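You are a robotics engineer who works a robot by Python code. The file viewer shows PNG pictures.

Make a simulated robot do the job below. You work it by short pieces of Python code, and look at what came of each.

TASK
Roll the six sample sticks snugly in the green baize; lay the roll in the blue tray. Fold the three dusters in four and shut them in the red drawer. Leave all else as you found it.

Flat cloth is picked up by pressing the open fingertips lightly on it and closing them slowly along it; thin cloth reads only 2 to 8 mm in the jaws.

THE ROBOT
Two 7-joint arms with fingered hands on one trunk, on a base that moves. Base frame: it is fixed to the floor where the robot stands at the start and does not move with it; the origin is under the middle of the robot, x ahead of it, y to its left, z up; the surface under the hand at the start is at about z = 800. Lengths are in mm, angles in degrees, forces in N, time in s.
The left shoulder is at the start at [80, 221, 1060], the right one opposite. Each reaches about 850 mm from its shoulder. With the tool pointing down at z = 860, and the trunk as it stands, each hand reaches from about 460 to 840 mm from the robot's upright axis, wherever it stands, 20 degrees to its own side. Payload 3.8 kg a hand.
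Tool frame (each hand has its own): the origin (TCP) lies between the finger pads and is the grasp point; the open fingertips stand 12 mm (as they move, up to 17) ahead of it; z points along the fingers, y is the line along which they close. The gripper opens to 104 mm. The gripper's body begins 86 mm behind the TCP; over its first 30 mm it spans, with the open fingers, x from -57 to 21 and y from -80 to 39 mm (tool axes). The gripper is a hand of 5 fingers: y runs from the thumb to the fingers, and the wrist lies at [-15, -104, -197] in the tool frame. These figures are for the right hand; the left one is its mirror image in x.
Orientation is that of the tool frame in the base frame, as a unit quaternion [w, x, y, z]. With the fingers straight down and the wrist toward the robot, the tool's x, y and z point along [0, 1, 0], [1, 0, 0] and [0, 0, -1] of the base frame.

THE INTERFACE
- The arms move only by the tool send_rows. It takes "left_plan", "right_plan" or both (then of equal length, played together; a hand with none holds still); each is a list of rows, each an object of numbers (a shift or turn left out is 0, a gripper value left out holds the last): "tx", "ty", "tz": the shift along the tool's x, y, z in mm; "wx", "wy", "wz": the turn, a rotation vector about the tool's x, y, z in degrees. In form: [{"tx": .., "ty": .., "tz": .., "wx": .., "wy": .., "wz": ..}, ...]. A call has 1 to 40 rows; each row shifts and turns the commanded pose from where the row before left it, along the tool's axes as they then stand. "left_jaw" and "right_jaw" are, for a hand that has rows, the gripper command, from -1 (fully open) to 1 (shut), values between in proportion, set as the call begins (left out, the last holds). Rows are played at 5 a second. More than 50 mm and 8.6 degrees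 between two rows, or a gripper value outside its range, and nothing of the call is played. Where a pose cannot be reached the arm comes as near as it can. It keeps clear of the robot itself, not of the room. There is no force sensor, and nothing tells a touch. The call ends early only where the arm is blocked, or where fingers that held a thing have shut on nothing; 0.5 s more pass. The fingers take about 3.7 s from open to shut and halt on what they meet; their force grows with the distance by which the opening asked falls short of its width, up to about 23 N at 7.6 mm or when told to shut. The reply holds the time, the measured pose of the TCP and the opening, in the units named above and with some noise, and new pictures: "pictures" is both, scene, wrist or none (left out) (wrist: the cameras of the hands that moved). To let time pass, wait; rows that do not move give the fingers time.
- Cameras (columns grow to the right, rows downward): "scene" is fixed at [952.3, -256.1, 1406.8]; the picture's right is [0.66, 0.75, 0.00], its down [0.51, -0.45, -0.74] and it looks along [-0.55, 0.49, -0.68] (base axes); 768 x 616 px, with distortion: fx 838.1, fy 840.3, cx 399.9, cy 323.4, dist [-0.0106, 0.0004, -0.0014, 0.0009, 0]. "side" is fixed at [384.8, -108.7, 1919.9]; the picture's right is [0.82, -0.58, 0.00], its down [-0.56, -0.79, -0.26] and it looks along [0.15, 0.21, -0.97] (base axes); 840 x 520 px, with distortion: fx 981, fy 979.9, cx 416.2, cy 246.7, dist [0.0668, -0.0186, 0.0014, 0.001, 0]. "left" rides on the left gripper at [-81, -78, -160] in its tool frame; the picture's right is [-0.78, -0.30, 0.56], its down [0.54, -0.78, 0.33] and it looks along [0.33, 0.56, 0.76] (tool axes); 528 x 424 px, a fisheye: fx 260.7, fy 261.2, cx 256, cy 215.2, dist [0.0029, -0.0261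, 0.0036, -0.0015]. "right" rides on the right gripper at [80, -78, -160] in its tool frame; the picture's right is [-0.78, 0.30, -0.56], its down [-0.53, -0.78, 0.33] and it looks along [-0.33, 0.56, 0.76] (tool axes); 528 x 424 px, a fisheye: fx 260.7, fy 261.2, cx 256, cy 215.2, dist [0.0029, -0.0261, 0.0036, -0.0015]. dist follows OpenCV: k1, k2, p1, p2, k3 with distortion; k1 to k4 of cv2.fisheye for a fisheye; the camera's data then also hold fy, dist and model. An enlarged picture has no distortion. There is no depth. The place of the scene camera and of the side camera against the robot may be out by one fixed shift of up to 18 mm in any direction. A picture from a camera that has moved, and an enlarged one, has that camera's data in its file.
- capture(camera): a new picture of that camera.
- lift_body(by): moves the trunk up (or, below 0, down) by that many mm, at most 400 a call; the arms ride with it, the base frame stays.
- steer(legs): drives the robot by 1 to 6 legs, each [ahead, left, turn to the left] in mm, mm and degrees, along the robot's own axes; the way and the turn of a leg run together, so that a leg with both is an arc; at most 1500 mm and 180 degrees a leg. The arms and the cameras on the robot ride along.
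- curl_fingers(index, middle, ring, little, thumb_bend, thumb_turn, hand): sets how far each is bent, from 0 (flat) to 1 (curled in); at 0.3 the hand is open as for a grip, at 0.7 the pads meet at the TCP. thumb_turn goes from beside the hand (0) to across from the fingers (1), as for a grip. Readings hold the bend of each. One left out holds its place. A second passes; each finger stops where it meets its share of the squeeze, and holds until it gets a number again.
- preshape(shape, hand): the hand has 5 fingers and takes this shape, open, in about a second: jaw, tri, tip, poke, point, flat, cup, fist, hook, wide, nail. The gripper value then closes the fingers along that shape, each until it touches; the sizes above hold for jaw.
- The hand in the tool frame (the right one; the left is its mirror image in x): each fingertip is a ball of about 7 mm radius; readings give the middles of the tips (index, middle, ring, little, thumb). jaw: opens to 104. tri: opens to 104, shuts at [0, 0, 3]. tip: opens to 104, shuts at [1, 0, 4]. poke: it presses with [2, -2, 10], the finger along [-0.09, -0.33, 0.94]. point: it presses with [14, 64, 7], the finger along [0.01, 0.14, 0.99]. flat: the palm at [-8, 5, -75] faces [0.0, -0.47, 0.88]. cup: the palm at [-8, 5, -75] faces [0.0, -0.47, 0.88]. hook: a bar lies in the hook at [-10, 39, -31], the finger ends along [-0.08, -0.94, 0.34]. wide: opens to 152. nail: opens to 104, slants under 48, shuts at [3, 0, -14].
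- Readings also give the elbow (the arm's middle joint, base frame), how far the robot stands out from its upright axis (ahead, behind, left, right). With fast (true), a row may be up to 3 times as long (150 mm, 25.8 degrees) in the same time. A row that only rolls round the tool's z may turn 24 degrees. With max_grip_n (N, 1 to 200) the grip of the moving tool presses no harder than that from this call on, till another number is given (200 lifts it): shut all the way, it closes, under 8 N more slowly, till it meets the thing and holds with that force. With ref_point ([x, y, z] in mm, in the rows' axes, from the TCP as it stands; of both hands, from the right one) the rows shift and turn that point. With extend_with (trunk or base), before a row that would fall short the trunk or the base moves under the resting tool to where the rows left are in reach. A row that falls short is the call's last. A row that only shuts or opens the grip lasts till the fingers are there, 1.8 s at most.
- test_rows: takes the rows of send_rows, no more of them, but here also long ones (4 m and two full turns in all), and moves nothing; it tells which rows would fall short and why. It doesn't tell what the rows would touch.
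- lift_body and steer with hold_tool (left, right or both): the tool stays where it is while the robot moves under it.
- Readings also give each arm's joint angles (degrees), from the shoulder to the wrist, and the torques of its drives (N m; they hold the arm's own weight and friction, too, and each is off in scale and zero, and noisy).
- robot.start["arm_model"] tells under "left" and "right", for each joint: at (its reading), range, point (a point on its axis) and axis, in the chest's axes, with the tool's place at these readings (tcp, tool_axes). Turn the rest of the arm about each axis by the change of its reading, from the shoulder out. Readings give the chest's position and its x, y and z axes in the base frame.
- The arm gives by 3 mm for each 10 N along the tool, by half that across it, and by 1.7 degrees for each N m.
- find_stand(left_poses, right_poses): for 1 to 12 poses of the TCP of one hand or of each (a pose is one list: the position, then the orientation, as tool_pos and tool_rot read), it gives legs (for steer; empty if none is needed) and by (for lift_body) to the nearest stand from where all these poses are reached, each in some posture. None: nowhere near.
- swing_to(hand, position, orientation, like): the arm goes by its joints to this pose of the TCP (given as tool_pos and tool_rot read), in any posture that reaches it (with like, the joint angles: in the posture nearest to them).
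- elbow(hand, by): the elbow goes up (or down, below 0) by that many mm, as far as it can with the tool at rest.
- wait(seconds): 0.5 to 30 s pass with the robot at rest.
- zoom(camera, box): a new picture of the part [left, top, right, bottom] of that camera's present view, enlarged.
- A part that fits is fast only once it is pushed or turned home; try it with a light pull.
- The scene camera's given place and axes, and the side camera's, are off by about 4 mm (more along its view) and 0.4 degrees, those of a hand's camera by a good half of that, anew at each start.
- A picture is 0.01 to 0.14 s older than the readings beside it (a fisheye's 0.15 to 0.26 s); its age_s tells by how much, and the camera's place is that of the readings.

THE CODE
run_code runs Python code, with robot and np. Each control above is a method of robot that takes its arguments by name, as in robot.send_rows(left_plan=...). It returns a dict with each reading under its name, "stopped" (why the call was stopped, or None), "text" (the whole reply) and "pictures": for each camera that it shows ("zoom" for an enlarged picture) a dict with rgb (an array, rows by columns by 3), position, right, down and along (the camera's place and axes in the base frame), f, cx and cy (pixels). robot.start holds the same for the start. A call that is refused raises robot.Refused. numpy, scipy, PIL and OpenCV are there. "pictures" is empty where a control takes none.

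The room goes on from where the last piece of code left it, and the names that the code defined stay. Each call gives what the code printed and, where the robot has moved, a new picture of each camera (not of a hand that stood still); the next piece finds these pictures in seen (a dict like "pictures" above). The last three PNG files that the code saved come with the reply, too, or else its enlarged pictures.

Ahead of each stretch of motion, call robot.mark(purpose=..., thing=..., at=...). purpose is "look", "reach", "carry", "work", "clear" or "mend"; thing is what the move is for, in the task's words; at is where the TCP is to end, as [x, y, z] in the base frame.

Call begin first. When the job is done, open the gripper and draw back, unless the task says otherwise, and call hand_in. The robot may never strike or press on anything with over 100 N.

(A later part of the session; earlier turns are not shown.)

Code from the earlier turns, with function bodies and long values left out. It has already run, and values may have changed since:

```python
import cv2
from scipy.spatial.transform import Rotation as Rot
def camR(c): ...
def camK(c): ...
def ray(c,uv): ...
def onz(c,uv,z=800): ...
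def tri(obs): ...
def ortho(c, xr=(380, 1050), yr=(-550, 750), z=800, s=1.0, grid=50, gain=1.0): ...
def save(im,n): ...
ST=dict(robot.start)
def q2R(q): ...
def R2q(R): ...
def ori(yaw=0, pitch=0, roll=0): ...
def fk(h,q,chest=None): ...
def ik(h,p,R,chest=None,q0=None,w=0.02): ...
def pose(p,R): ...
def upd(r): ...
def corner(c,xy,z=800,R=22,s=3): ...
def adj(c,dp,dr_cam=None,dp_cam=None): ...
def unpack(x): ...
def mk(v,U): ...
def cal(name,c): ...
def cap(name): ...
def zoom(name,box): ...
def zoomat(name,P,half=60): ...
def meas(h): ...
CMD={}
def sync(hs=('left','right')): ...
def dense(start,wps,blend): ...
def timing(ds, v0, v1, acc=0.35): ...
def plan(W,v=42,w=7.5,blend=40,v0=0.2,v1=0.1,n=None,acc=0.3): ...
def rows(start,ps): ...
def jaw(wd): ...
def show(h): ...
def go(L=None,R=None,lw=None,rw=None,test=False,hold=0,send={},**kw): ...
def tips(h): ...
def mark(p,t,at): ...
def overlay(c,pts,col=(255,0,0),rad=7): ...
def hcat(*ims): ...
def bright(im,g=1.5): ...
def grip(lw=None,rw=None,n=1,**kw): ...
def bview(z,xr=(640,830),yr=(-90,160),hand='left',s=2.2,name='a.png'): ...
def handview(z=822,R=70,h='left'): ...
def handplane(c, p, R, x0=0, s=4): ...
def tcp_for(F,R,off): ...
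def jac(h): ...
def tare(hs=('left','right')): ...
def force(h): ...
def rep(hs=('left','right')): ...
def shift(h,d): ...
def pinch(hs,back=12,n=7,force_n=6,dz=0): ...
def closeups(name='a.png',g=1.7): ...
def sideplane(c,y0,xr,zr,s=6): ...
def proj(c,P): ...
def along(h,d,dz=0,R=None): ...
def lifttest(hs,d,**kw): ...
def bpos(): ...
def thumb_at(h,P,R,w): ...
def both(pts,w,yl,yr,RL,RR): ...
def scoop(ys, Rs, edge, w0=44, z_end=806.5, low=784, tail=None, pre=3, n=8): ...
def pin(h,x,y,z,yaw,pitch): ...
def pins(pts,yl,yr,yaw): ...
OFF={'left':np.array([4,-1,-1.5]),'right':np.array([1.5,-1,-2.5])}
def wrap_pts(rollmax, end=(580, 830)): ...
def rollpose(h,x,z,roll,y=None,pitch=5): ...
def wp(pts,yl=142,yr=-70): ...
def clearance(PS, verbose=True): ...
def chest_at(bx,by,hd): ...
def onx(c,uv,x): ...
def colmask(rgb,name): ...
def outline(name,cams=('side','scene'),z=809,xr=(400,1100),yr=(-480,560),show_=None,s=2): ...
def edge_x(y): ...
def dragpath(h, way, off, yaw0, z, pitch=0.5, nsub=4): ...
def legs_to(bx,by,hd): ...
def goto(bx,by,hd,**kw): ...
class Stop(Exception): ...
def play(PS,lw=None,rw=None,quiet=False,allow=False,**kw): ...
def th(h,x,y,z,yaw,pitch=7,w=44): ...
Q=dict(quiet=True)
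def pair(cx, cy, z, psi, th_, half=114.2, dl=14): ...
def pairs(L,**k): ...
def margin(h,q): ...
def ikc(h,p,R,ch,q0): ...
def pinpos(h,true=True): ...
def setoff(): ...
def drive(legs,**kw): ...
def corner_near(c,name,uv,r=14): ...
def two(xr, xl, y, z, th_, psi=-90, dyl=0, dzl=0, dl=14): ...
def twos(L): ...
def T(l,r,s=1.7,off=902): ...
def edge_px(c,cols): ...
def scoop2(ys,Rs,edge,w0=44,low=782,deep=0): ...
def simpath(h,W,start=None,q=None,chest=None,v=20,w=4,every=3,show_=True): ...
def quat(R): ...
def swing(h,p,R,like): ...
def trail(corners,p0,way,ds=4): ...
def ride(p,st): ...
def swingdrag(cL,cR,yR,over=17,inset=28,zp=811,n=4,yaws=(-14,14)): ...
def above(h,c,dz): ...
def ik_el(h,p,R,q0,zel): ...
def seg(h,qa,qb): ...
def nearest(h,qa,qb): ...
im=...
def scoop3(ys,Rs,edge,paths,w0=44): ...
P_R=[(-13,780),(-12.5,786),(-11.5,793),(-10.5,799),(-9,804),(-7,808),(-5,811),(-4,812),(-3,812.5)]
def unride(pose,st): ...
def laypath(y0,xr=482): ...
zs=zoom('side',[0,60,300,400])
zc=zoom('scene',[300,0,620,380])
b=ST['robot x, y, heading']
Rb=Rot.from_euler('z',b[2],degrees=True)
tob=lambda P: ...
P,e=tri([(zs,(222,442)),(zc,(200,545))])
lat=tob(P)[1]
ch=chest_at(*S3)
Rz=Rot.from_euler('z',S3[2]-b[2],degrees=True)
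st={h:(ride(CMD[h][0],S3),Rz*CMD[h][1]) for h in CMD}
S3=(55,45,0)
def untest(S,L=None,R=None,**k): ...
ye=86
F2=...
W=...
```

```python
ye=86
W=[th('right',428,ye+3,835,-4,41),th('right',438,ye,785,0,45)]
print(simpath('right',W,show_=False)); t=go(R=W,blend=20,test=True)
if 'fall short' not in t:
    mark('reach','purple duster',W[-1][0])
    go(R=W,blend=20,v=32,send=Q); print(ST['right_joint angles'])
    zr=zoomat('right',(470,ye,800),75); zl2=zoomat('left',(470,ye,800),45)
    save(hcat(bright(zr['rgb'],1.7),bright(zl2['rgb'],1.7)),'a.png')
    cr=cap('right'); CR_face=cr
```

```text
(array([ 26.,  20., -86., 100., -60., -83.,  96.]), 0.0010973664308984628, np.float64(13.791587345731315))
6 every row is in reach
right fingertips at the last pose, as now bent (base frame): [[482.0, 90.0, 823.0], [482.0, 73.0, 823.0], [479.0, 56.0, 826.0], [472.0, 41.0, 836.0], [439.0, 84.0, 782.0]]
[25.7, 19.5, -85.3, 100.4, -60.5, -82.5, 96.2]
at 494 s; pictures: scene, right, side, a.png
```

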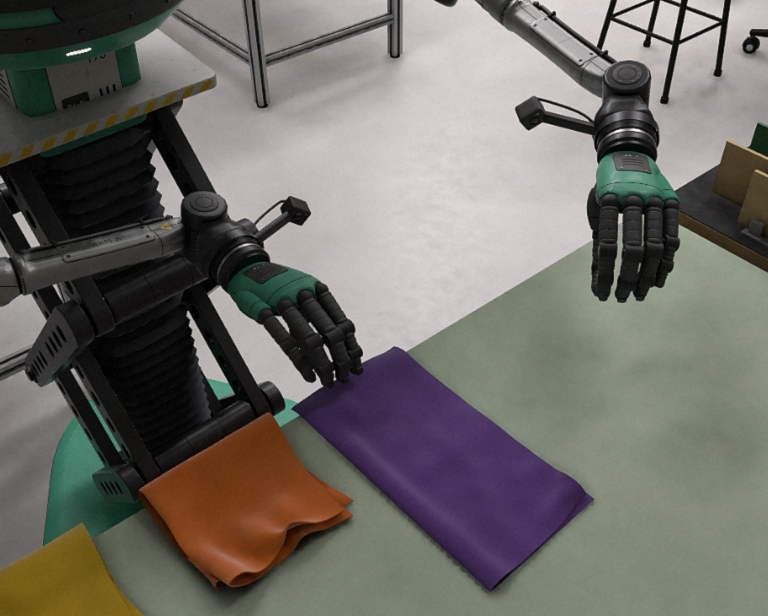

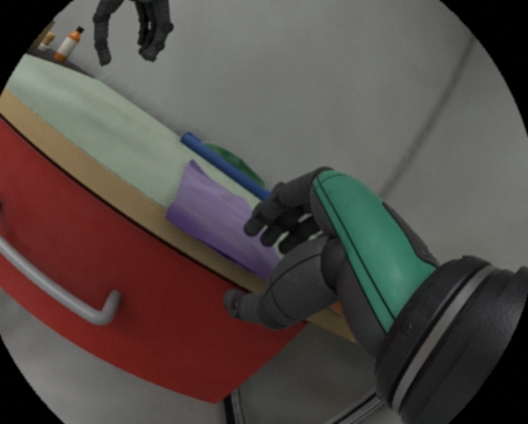

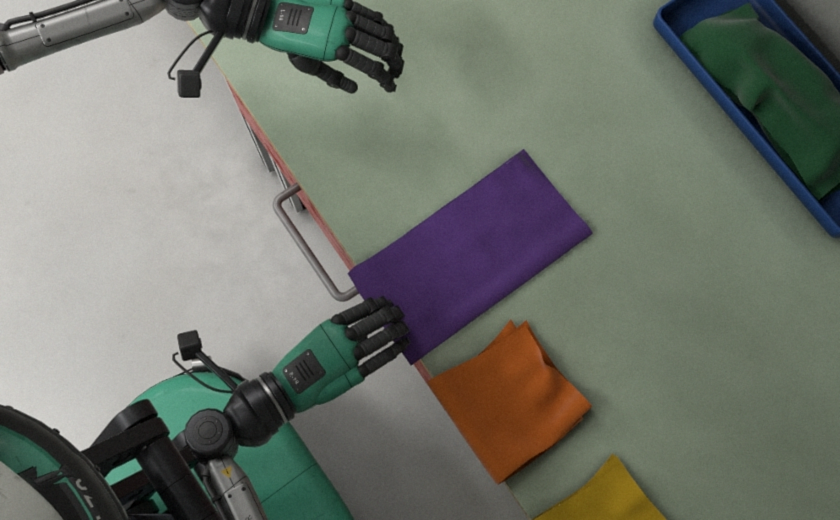

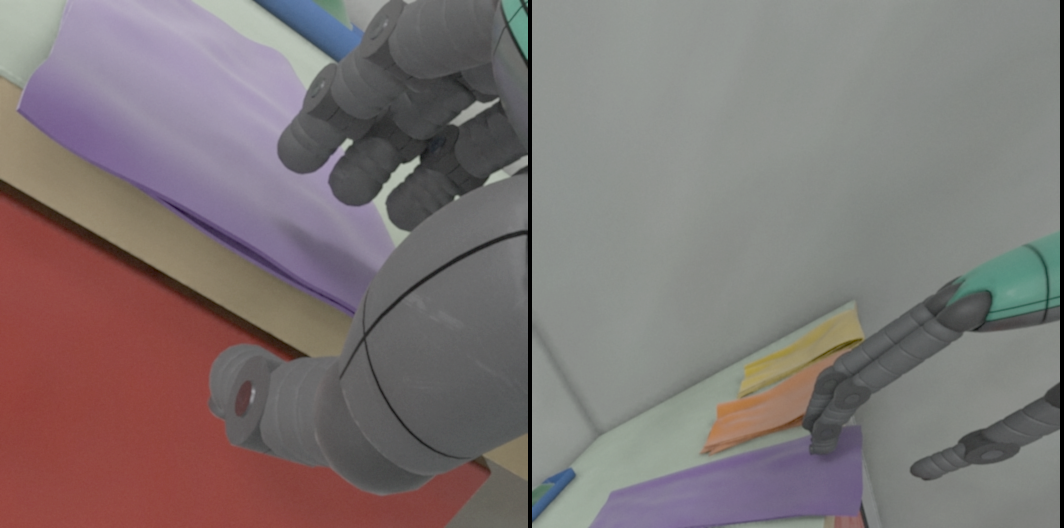

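```python
mark('reach','purple duster',(480,ye,815))
r=scoop3({'right':ye},{'right':ori(0,45)},{'right':478},{'right':P_R})
print(ST['right_width'],pinpos('right'))
zr=zoomat('right',meas('right')[0],55); zl2=zoomat('left',meas('right')[0],30)
save(hcat(bright(zr['rgb'],1.7),bright(zl2['rgb'],1.7)),'a.png')
```

```text
0.0 [480.  86. 818.]
at 498 s; pictures: scene, right, side, a.png
```

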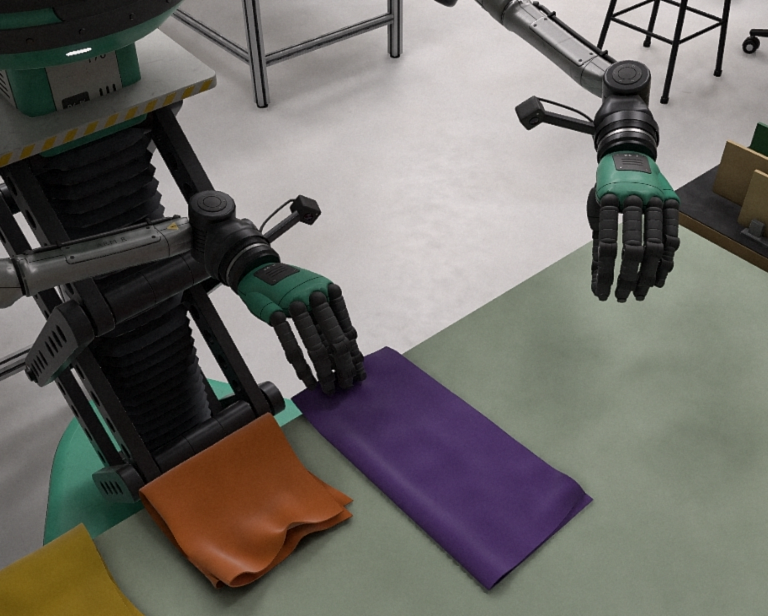

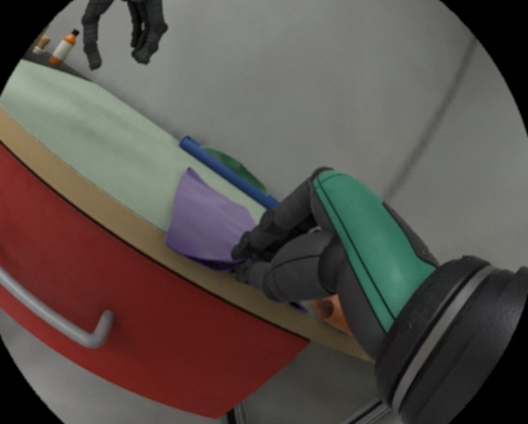

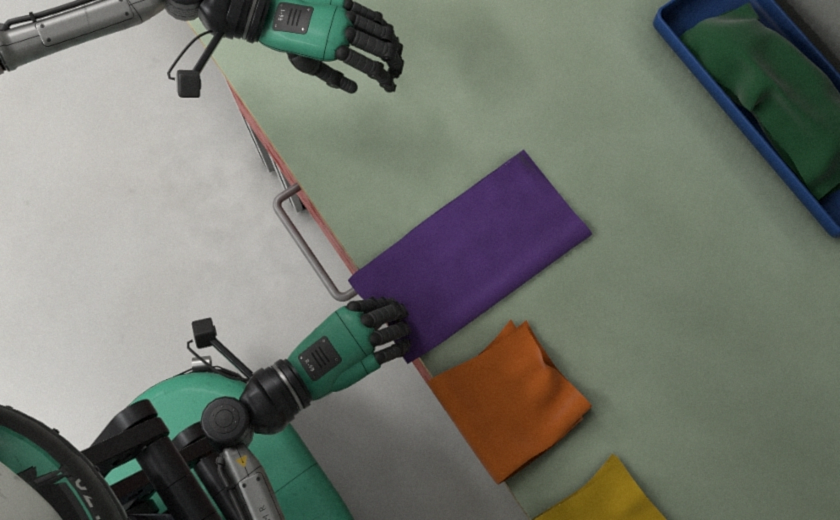

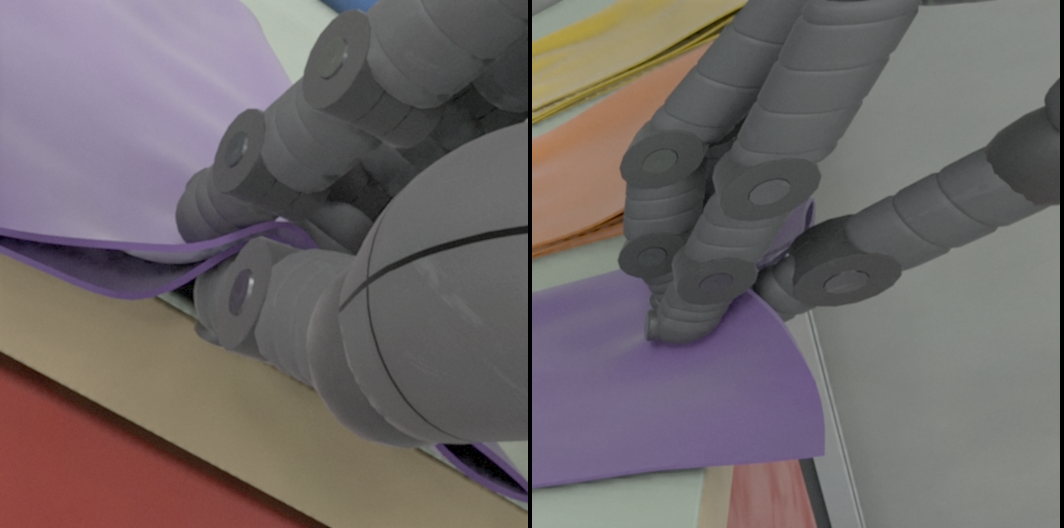

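```python
W=[pin('right',468,ye,850,0,40),pin('right',446,ye,898,0,28),pin('right',424,ye,932,0,15)]
print(simpath('right',W,show_=False)); t=go(R=W,blend=25,v=20,test=True)
if 'fall short' not in t:
    mark('work','purple duster',W[-1][0])
    go(R=W,blend=25,v=20,send=Q); print(ST['right_joint angles'],ST['right_width'])
    save(ortho(cap('side'),xr=(400,720),yr=(-60,260),z=811,s=2.4,gain=1.3,grid=20),'c.png')
    za=zoom('scene',[220,220,560,500]); save(bright(za['rgb'],1.5),'a.png')
    save(bright(zoomat('left',(480,86,860),70)['rgb'],1.6),'b.png')
```

```text
(array([  29.,   12.,  -66.,  128.,  -21., -104.,   60.]), 0.0017665283941630612, np.float64(10.654959625594131))
9 every row is in reach
right fingertips at the last pose, as now bent (base frame): [[430.0, 91.0, 929.0], [430.0, 73.0, 929.0], [424.0, 56.0, 932.0], [424.0, 41.0, 945.0], [419.0, 82.0, 927.0]]
[28.7, 12.7, -65.5, 128.2, -21.4, -104.3, 59.6] 0.0
at 501 s; pictures: scene, right, side, c.png, a.png, b.png
```

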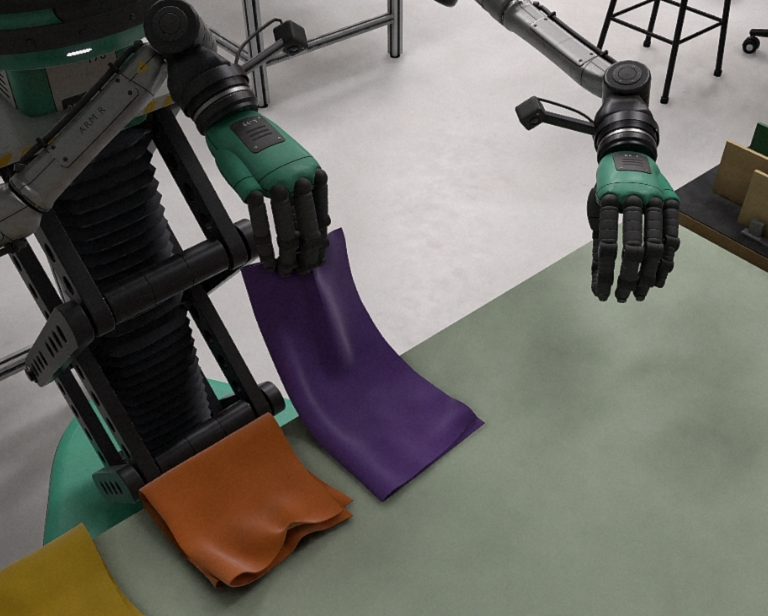

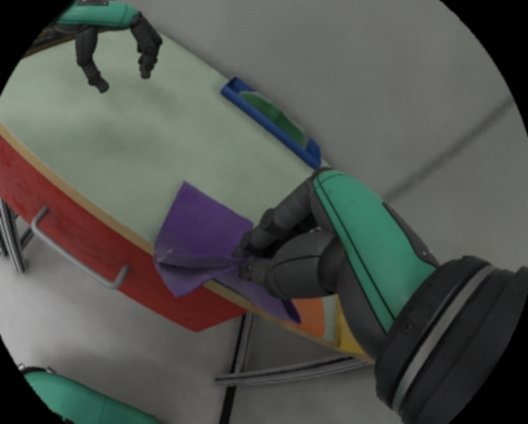

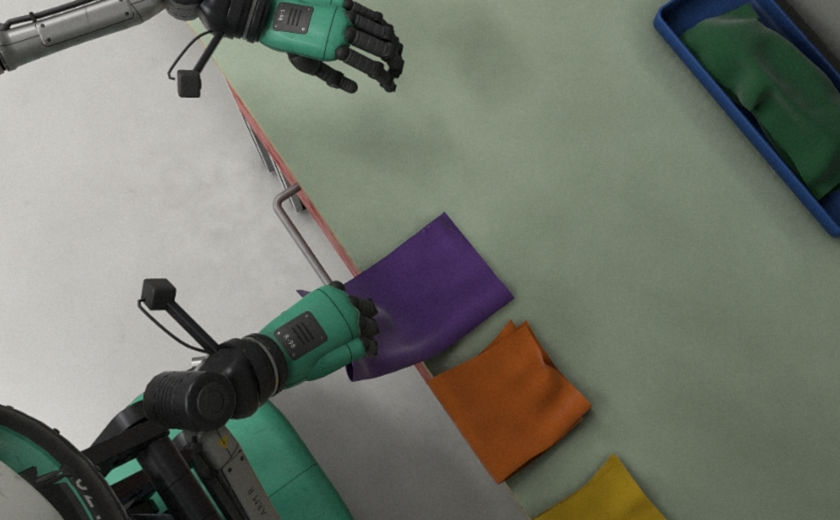

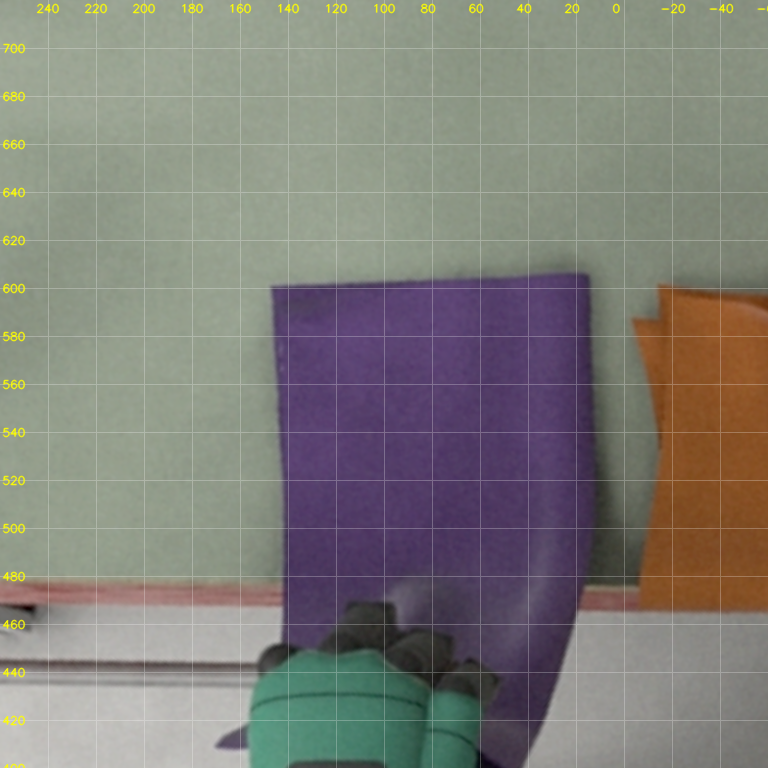

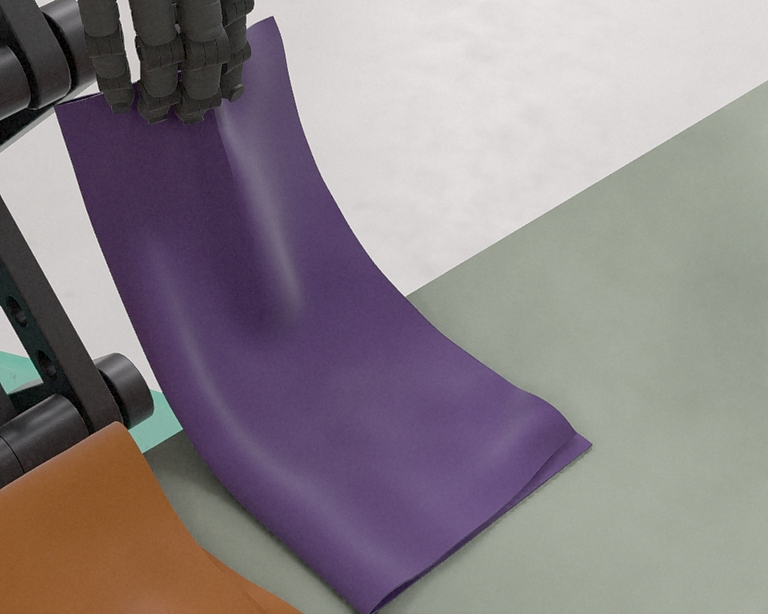

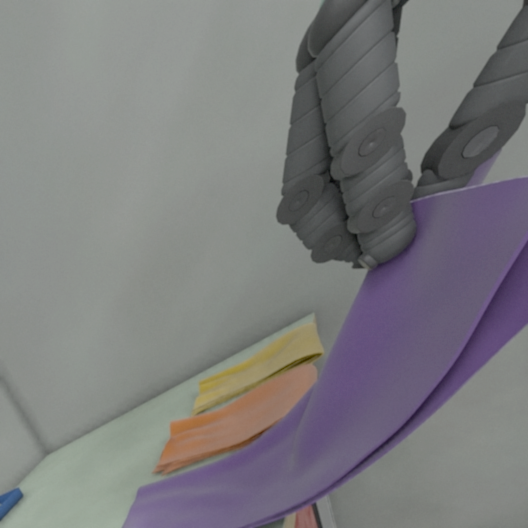

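```python
W0=[pin('right',410,85,933,0,14)]
W=[pin('right',462,82,925,0,0),pin('right',516,80,904,0,-15),pin('right',553,79,866,0,-27),pin('right',563,79,836,0,-30)]
print(simpath('right',W0+W,show_=False)); t=go(R=W0+W,blend=25,v=20,test=True)
if 'fall short' not in t:
    mark('work','purple duster',W[-1][0])
    go(R=W0,v=12,send=Q)
    o=ortho(cap('side'),xr=(400,720),yr=(-60,260),z=811,s=2.0,gain=1.3,grid=20)
    go(R=W,blend=25,v=22,send=Q); print(ST['right_joint angles'],ST['right_width'],pinpos('right'))
    save(hcat(o,ortho(cap('side'),xr=(400,720),yr=(-60,260),z=813,s=2.0,gain=1.3,grid=20)),'c.png')
    za=zoom('scene',[250,270,560,540]); save(bright(za['rgb'],1.5),'a.png')
    save(hcat(bright(zoomat('left',(530,110,820),55)['rgb'],1.6),bright(zoomat('right',(540,100,820),110)['rgb'],1.6)),'b.png')
```

```text
(array([ 49.,  -7., -36.,  63.,  16., -97.,  36.]), 0.002361807546915064, np.float64(8.110386469330606))
13 every row is in reach
right fingertips at the last pose, as now bent (base frame): [[567.0, 84.0, 832.0], [569.0, 64.0, 829.0], [565.0, 49.0, 836.0], [574.0, 34.0, 846.0], [561.0, 74.0, 836.0]]
[56.4, 0.7, -51.6, 63.3, 33.6, -93.5, 44.9] 0.0 [563.  78. 836.]
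at 506 s; pictures: scene, right, side, c.png, a.png, b.png
```

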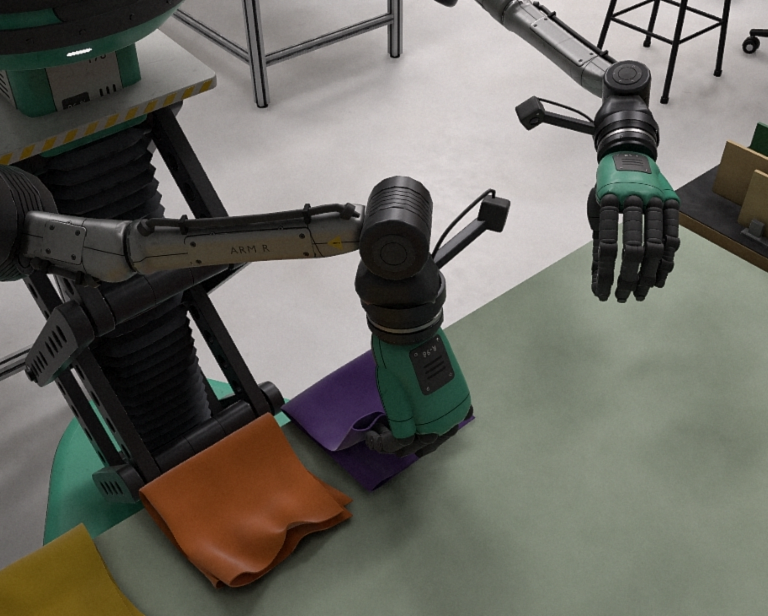

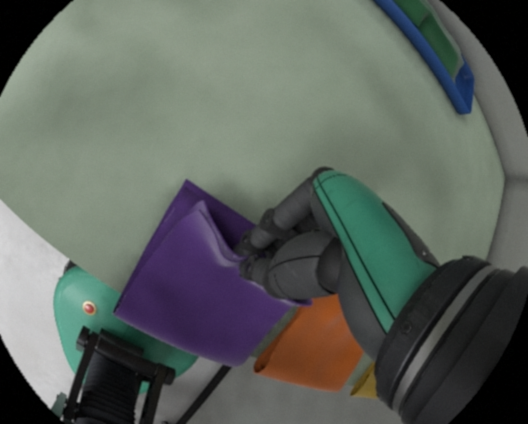

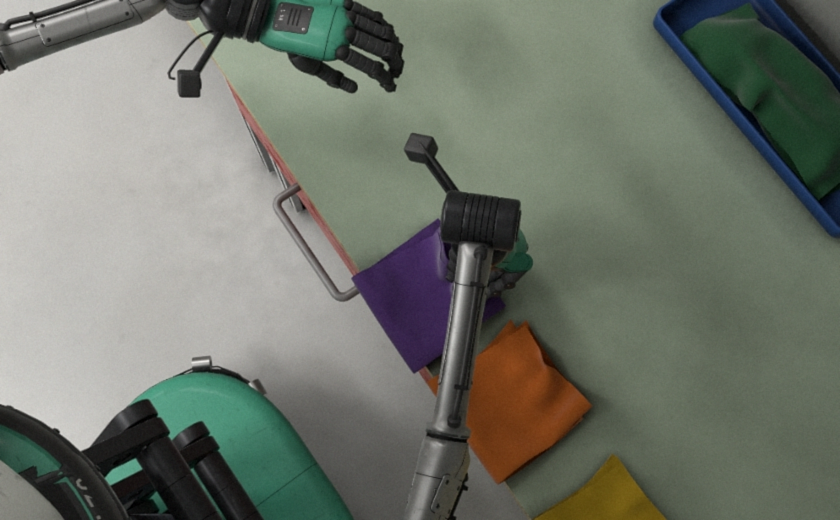

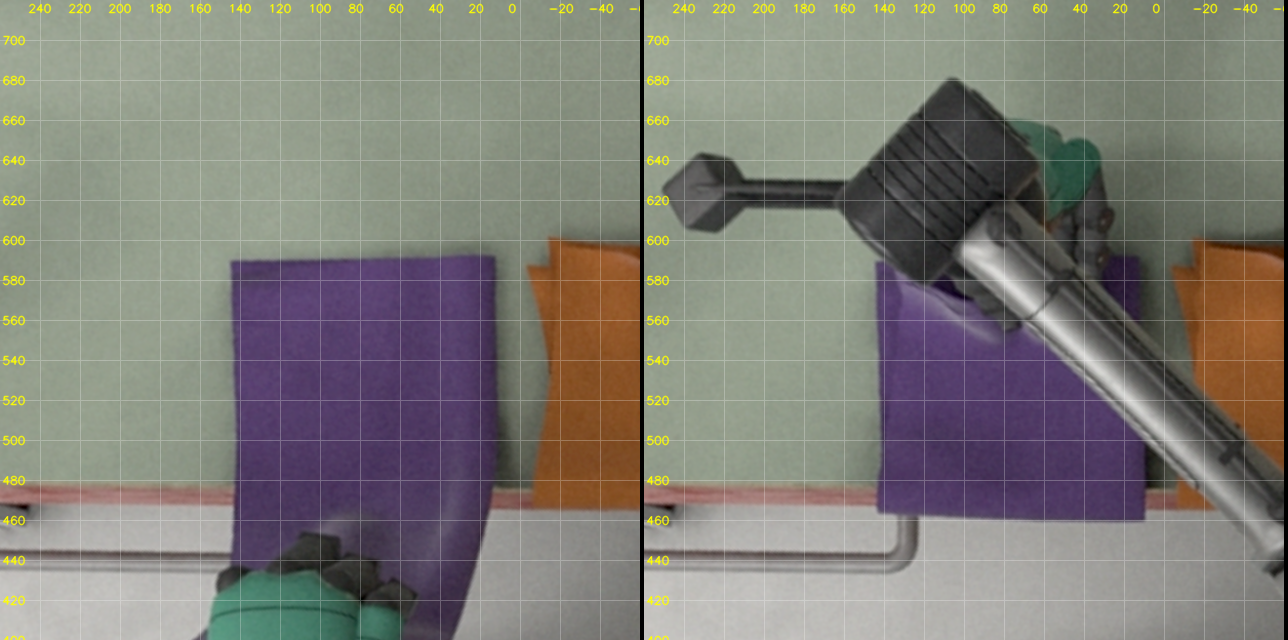

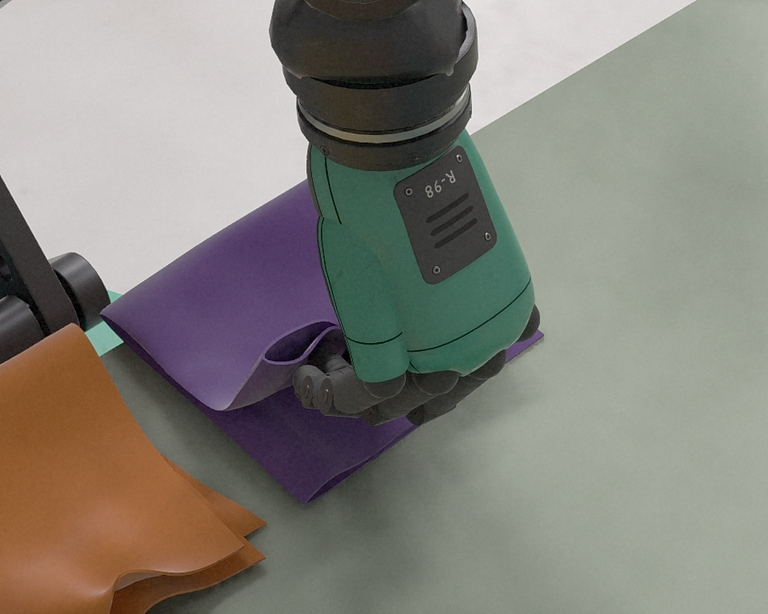

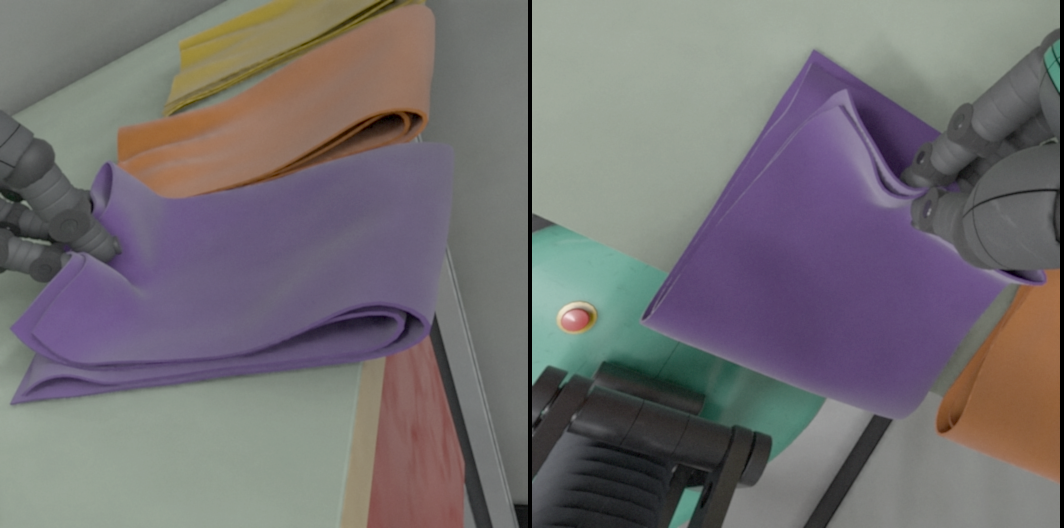

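```python
x0,z0=563,836
P=[(6,1,-30),(22,2,-29),(42,7,-25),(50,30,-19),(40,52,-12),(20,70,-6)]
PS={'right':[pin('right',x0+dx,79,z0+dz,0,p) for dx,dz,p in P]}
t=robot.test_rows(right_plan=rows(CMD['right'],PS['right']))['text']; print(t[:80]); print(simpath('right',PS['right'],show_=False))
if 'fall short' not in t:
    mark('clear','purple duster',PS['right'][-1][0])
    play(PS,None,30,quiet=True); print(ST['right_joint angles'],ST['right_width'])
    save(ortho(cap('side'),xr=(400,720),yr=(-60,260),z=813,s=2.0,gain=1.3,grid=20),'c.png')
    za=zoom('scene',[250,290,530,520]); save(bright(za['rgb'],1.5),'a.png')
    save(hcat(bright(zoomat('left',(530,110,820),55)['rgb'],1.6),bright(zoomat('right',(540,100,820),90)['rgb'],1.6)),'b.png')
```

```text
every row is in reach
right fingertips at the last pose, as now bent (base frame
(array([ 55.,   9., -56.,  89.,  20., -92.,  55.]), 0.002059395583869504, np.float64(21.288198779440705))
[54.7, 9.7, -56.1, 89.0, 20.7, -91.9, 55.6] 31.3
at 507 s; pictures: scene, right, side, c.png, a.png, b.png
```

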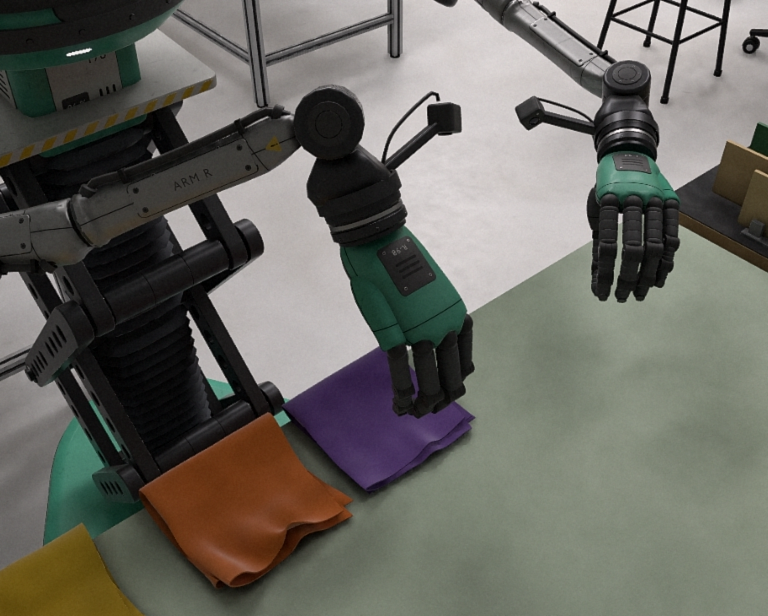

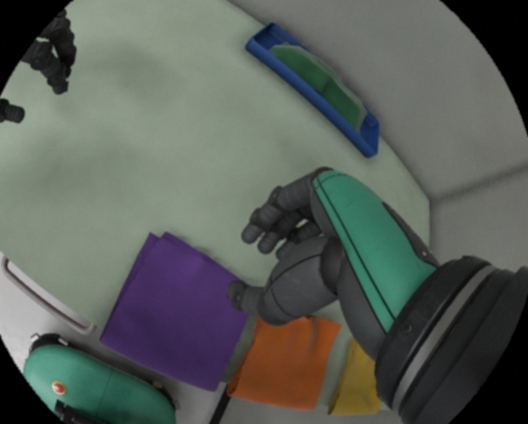

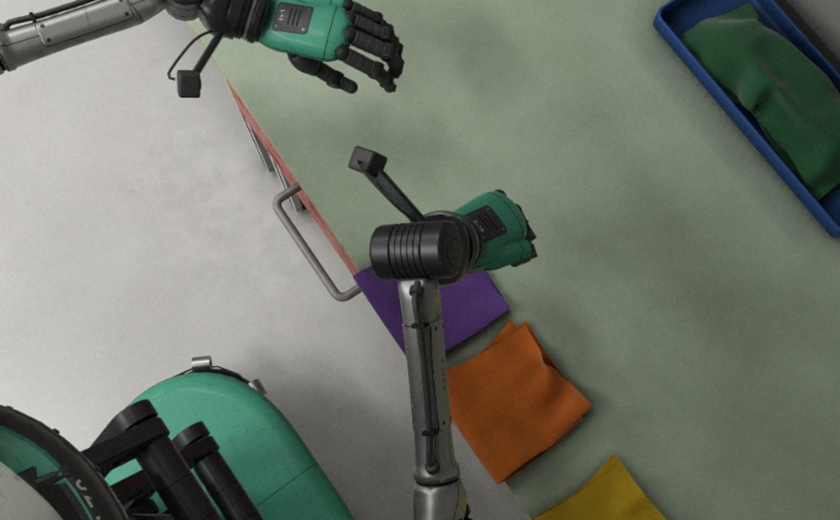

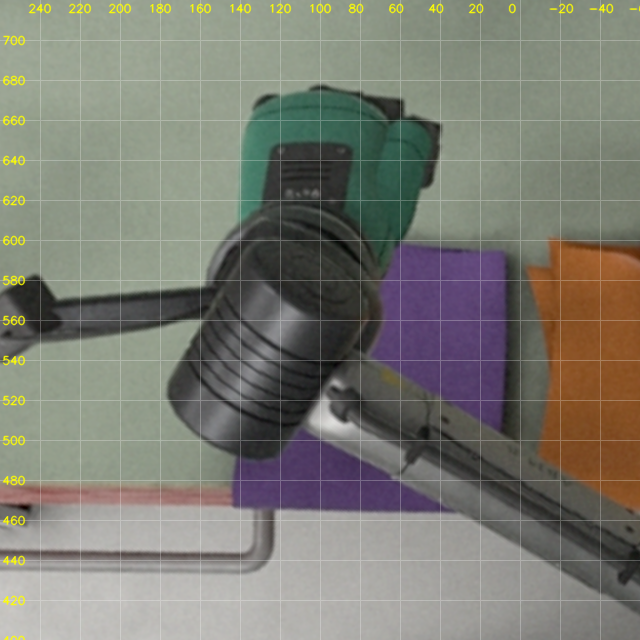

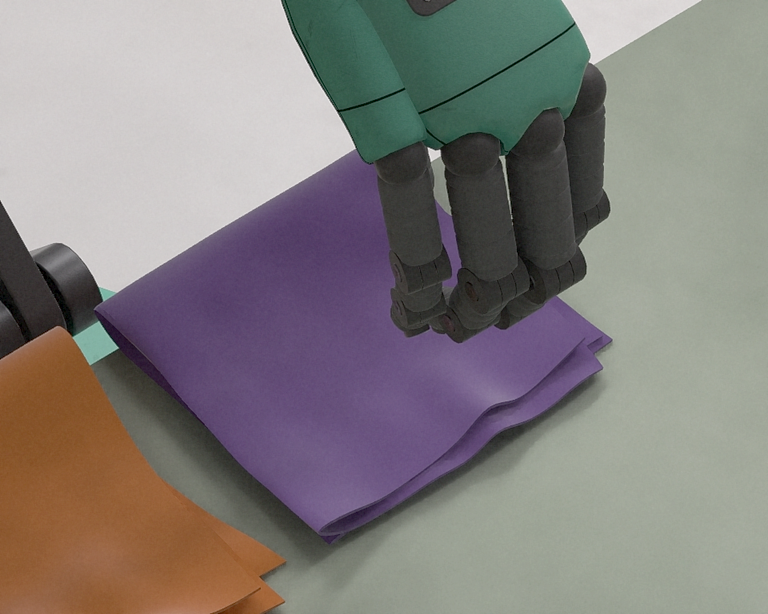

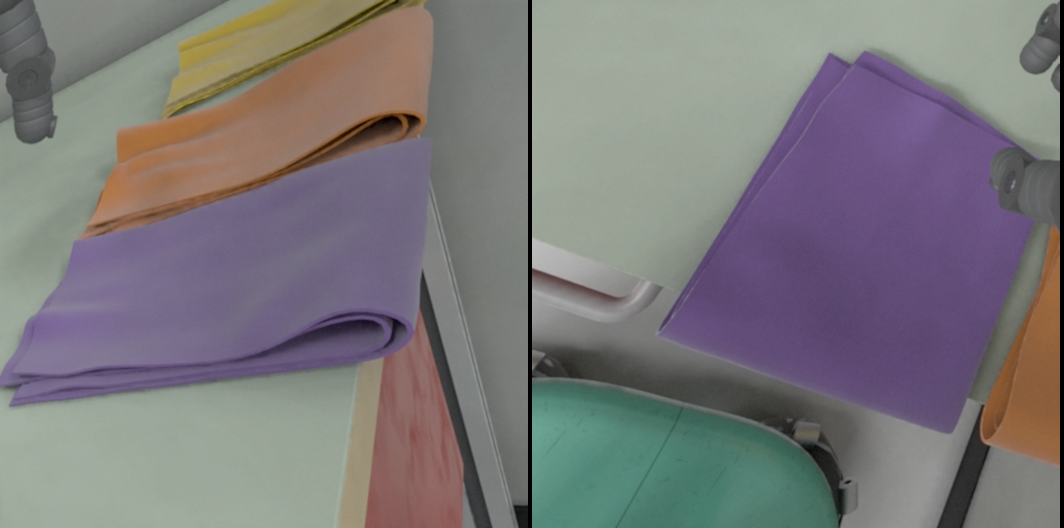

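```python
zs=zoom('side',[250,170,400,310]); zl=zoom('left',[420,240,528,424])
a=cv2.resize(CR_face['rgb'][200:424,0:330],None,fx=3,fy=3,interpolation=cv2.INTER_CUBIC)
save(bright(zs['rgb'],1.3),'a.png'); save(bright(zl['rgb'],1.3),'b.png'); save(bright(a,1.4),'c.png')
```

```text
at 507 s; pictures: a.png, b.png, c.png
```

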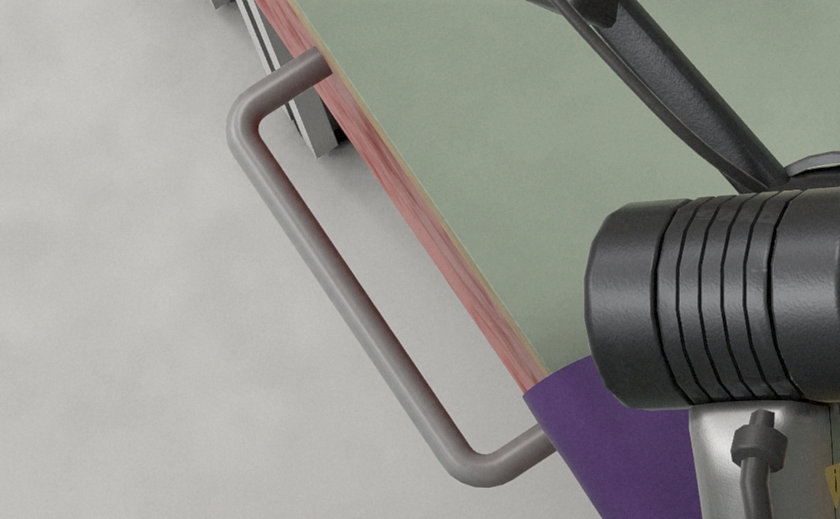

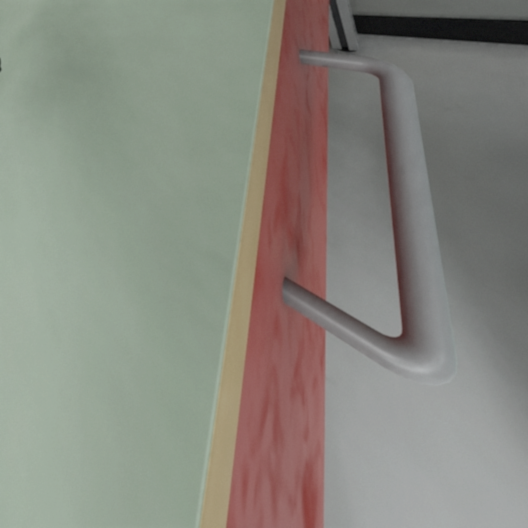

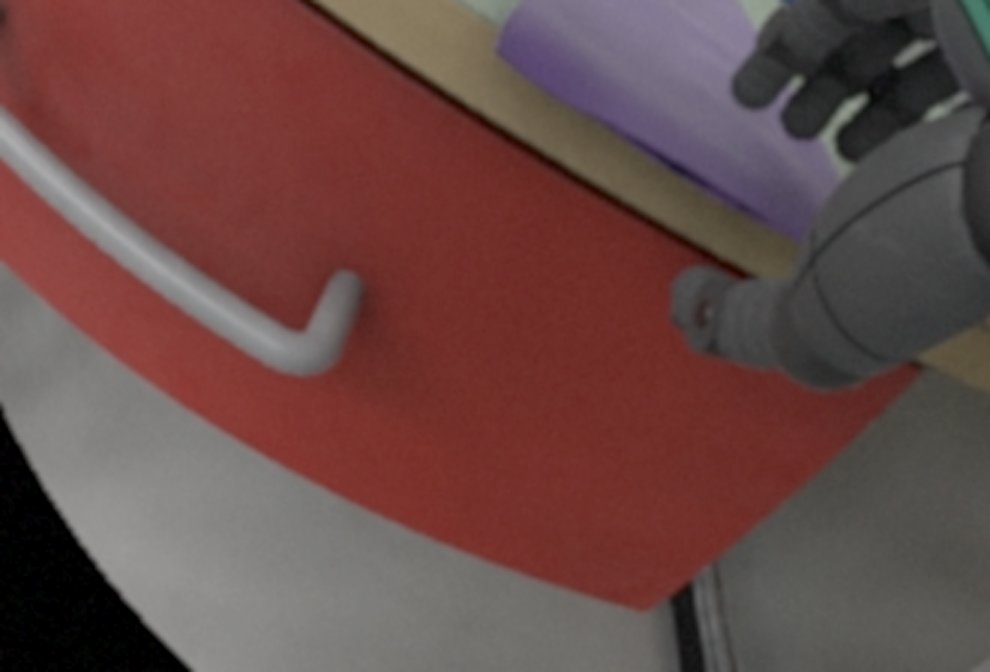

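```python
np.set_printoptions(precision=1,suppress=True)
f=lambda u,v:(u/3-0.33,200+v/3-0.33)
print('right bend',tri([(zs,(478,470)),(zl,(394,76)),(CR_face,f(305,352))]))
print('right bend',tri([(zs,(478,470)),(CR_face,f(305,352))]))
print('left bend',tri([(zs,(243,122)),(zl,(424,360))]))
print('right root',tri([(zl,(300,57)),(CR_face,f(345,288))]))
for nm,p in(('top right',f(922,368)),('bottom right',f(648,610)),('root',f(345,288))):
    print(nm,onx(CR_face,p,478))
cs=cap('side'); print('face left top',onx(cs,(229,81),486),onz(cs,(229,81),785))
print('left bend on z',[onz(zs,(243,122),z) for z in (697,710,720)],[onz(zs,(478,470),z) for z in (697,710,720)])
```

```text
right bend (array([449.8, 158.7, 695.6]), [1.9, 1.0, 1.9])
right bend (array([449.2, 158.9, 695.5]), [1.8, 1.8])
left bend (array([452. , 308.3, 700.5]), [1.2, 1.2])
right root (array([489.2, 155. , 695.1]), [3.6, 3.6])
top right [478.  -19.4 771.5]
bottom right [478.  -17.2 597.9]
root [478.  157.7 701.1]
face left top [486.  459.8 763.9] [484.  449.4 785. ]
left bend on z [array([451. , 309.6, 697. ]), array([450.2, 305.1, 710. ]), array([449.6, 301.7, 720. ])] [array([448.6, 156.8, 697. ]), array([447.9, 153.9, 710. ]), array([447.3, 151.7, 720. ])]
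at 507 s; pictures: none, as the robot has not moved
```

```python
np.set_printoptions(precision=0,suppress=True)
Rh=ori(-1,45)*Rot.from_euler('y',-15,degrees=True)
def hpose(x,y,z,R=Rh,back=0,h='left',depth=6):
    return (tcp_for(np.array([x,y,z],float)+OFF[h],R,(0,0,-depth+back)),R)
G=hpose(450.3,252,697.5); Gp=hpose(450.3,252,697.5,back=42); print(G[0],Gp[0])
WL=[pin('left',450,285,885,-25,35),pin('left',405,268,800,-14,42),Gp]
pull=[(G[0]+np.array([-230,4.7,0]),Rh)]
back=[(pull[0][0]-Rh.apply([0,0,35]),Rh),pin('left',225,250,840,-14,40),th('left',425,80,830,-5,42),th('left',438,76,785,0,45)]
print(simpath('left',WL+[G]+pull,every=5))
go(L=WL+[G]+pull,blend=15,test=True)
go(L=WL+[G]+pull+back,blend=15,test=True)
WR=[th('right',500,-120,895,0,15),th('right',425,-255,840,0,38),th('right',428,-261,790,0,45)]
print(simpath('right',WR,show_=False)); go(L=WL,R=WR,test=True); clearance(plan({'left':WL,'right':WR}))
```

```text
[458. 249. 692.] [430. 261. 721.]
0 [601. 303. 890.] [ 21.  56. -25.  87. 131. -37. -79.] 0.0 [ 153.  497. 1042.]
5 [512. 292. 888.] [-18.  69.  -5. 116. 135.  -8. -78.] 0.0 [  64.  531. 1090.]
10 [434. 278. 852.] [-43.  49.   5. 129. 124.   5. -86.] 0.0 [ -38.  482. 1054.]
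15 [418. 264. 762.] [ -36.    5.    8.  111.  123.  -22. -113.] 0.0 [-83. 289. 962.]
20 [437. 250. 692.] [ -24.   -3.   12.   90.  128.  -34. -123.] 0.0 [-32. 249. 933.]
25 [339. 252. 692.] [ -38.   -7.   16.   96.  132.  -43. -128.] 0.0 [-92. 228. 970.]
30 [244. 254. 692.] [ -49.  -11.   19.   96.  136.  -55. -134.] 0.0 [-131.  212. 1009.]
32 [228. 254. 692.] [ -50.  -11.   20.   96.  137.  -57. -135.] 0.0 [-136.  210. 1015.]
(array([ -50.,  -11.,   20.,   96.,  137.,  -57., -135.]), 0.009970259440471304, np.float64(11.653844024631104))
17 every row is in reach
left fingertips at the last pose, as now bent (base frame): [[250.0, 247.0, 711.0], [254.0, 263.0, 708.0], [256.0, 280.0, 708.0], [251.0, 298.0, 715.0], [209.0, 253.0, 669.0]]
28 every row is in reach
left fingertips at the last pose, as now bent (base frame): [[484.0, 68.0, 824.0], [484.0, 85.0, 824.0], [482.0, 102.0, 827.0], [475.0, 117.0, 838.0], [441.0, 74.0, 783.0]]
(array([ -1.,  78., -58., 119., -71., -62., 134.]), 0.004939106648501947, np.float64(8.100953275924667))
14 every row is in reach
left fingertips at the last pose, as now bent (base frame): [[452.0, 253.0, 740.0], [455.0, 270.0, 737.0], [457.0, 287.0, 736.0], [453.0, 305.0, 744.0], [411.0, 260.0, 698.0]]
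right fingertips at the last pose, as now bent (base frame): [[467.0, -257.0, 822.0], [467.0, -274.0, 822.0], [465.0, -291.0, 826.0], [458.0, -306.0, 835.0], [435.0, -263.0, 791.0]]
{'left': array([144., 127., 104.,  32.,  28.,  37.,  -6.]), 'right': array([176., 199., 119.,  92.,  67.,  52.,  37.]), 'between': 236}
at 507 s; pictures: scene, side
```

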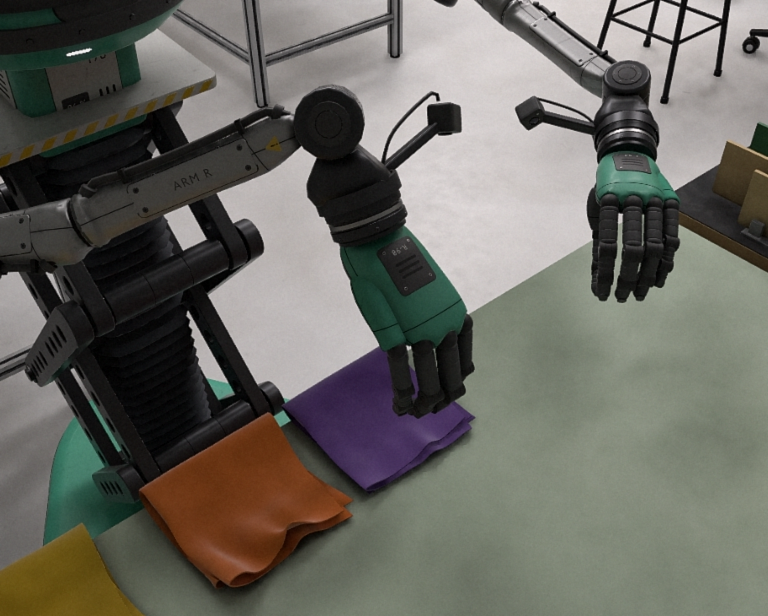

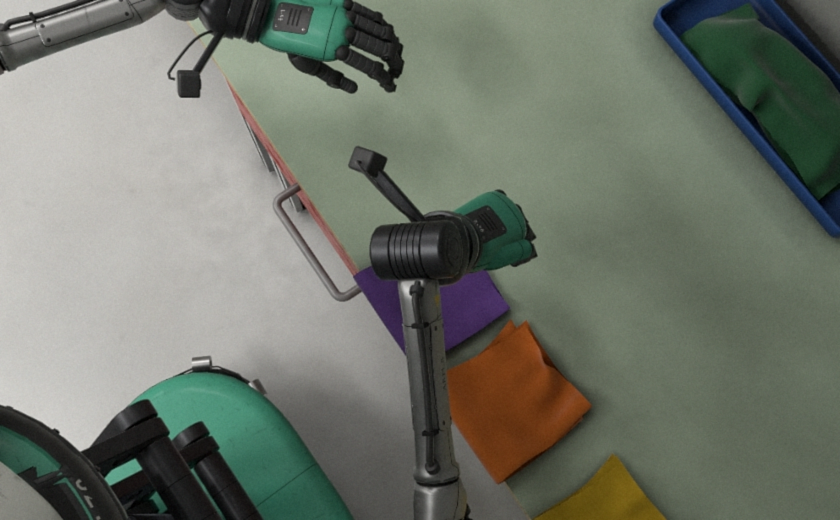

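```python
mark('reach','red drawer',G[0])
go(L=WL,R=WR,lw=34,rw=44,send=Q)
print(ST['left_joint angles'],ST['right_joint angles'],ST['left_elbow'],ST['right_elbow'])
zl=zoom('left',[180,170,400,390]); im=bright(zl['rgb'],1.4).copy()
for y in range(160,310,15):
    uv=proj(zl,np.array([449+(y-157)*0.0165,y,697.5])+OFF['left']); cv2.circle(im,tuple(int(a) for a in uv),3,(0,255,0),-1)
zs=zoom('side',[220,140,400,310]); im2=bright(zs['rgb'],1.3).copy()
for t4 in tips('left'):
    uv=proj(zs,t4-OFF['left']); cv2.circle(im2,tuple(int(a) for a in uv),18,(255,0,0),1,cv2.LINE_AA)
save(hcat(im,im2),'a.png')
save(bright(zoomat('right',(470,-261,805),75)['rgb'],1.5),'b.png')
```

```text
STOPPED stopped in row 9 (right hand): the arm was blocked; the commanded pose is now the measured one
Traceback (most recent call last):
  File "code206", line 2, in <module>
    go(L=WL,R=WR,lw=34,rw=44,send=Q)
    ~~^^^^^^^^^^^^^^^^^^^^^^^^^^^^^^
  File "code13", line 77, in go
    return play(PS,lw,rw,**send)
  File "code100", line 7, in play
    if not allow: raise Stop(r['stopped'])
                  ^^^^^^^^^^^^^^^^^^^^^^^^
Stop: stopped in row 9 (right hand): the arm was blocked; the commanded pose is now the measured one
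at 509 s; pictures: scene, right, left, side
```

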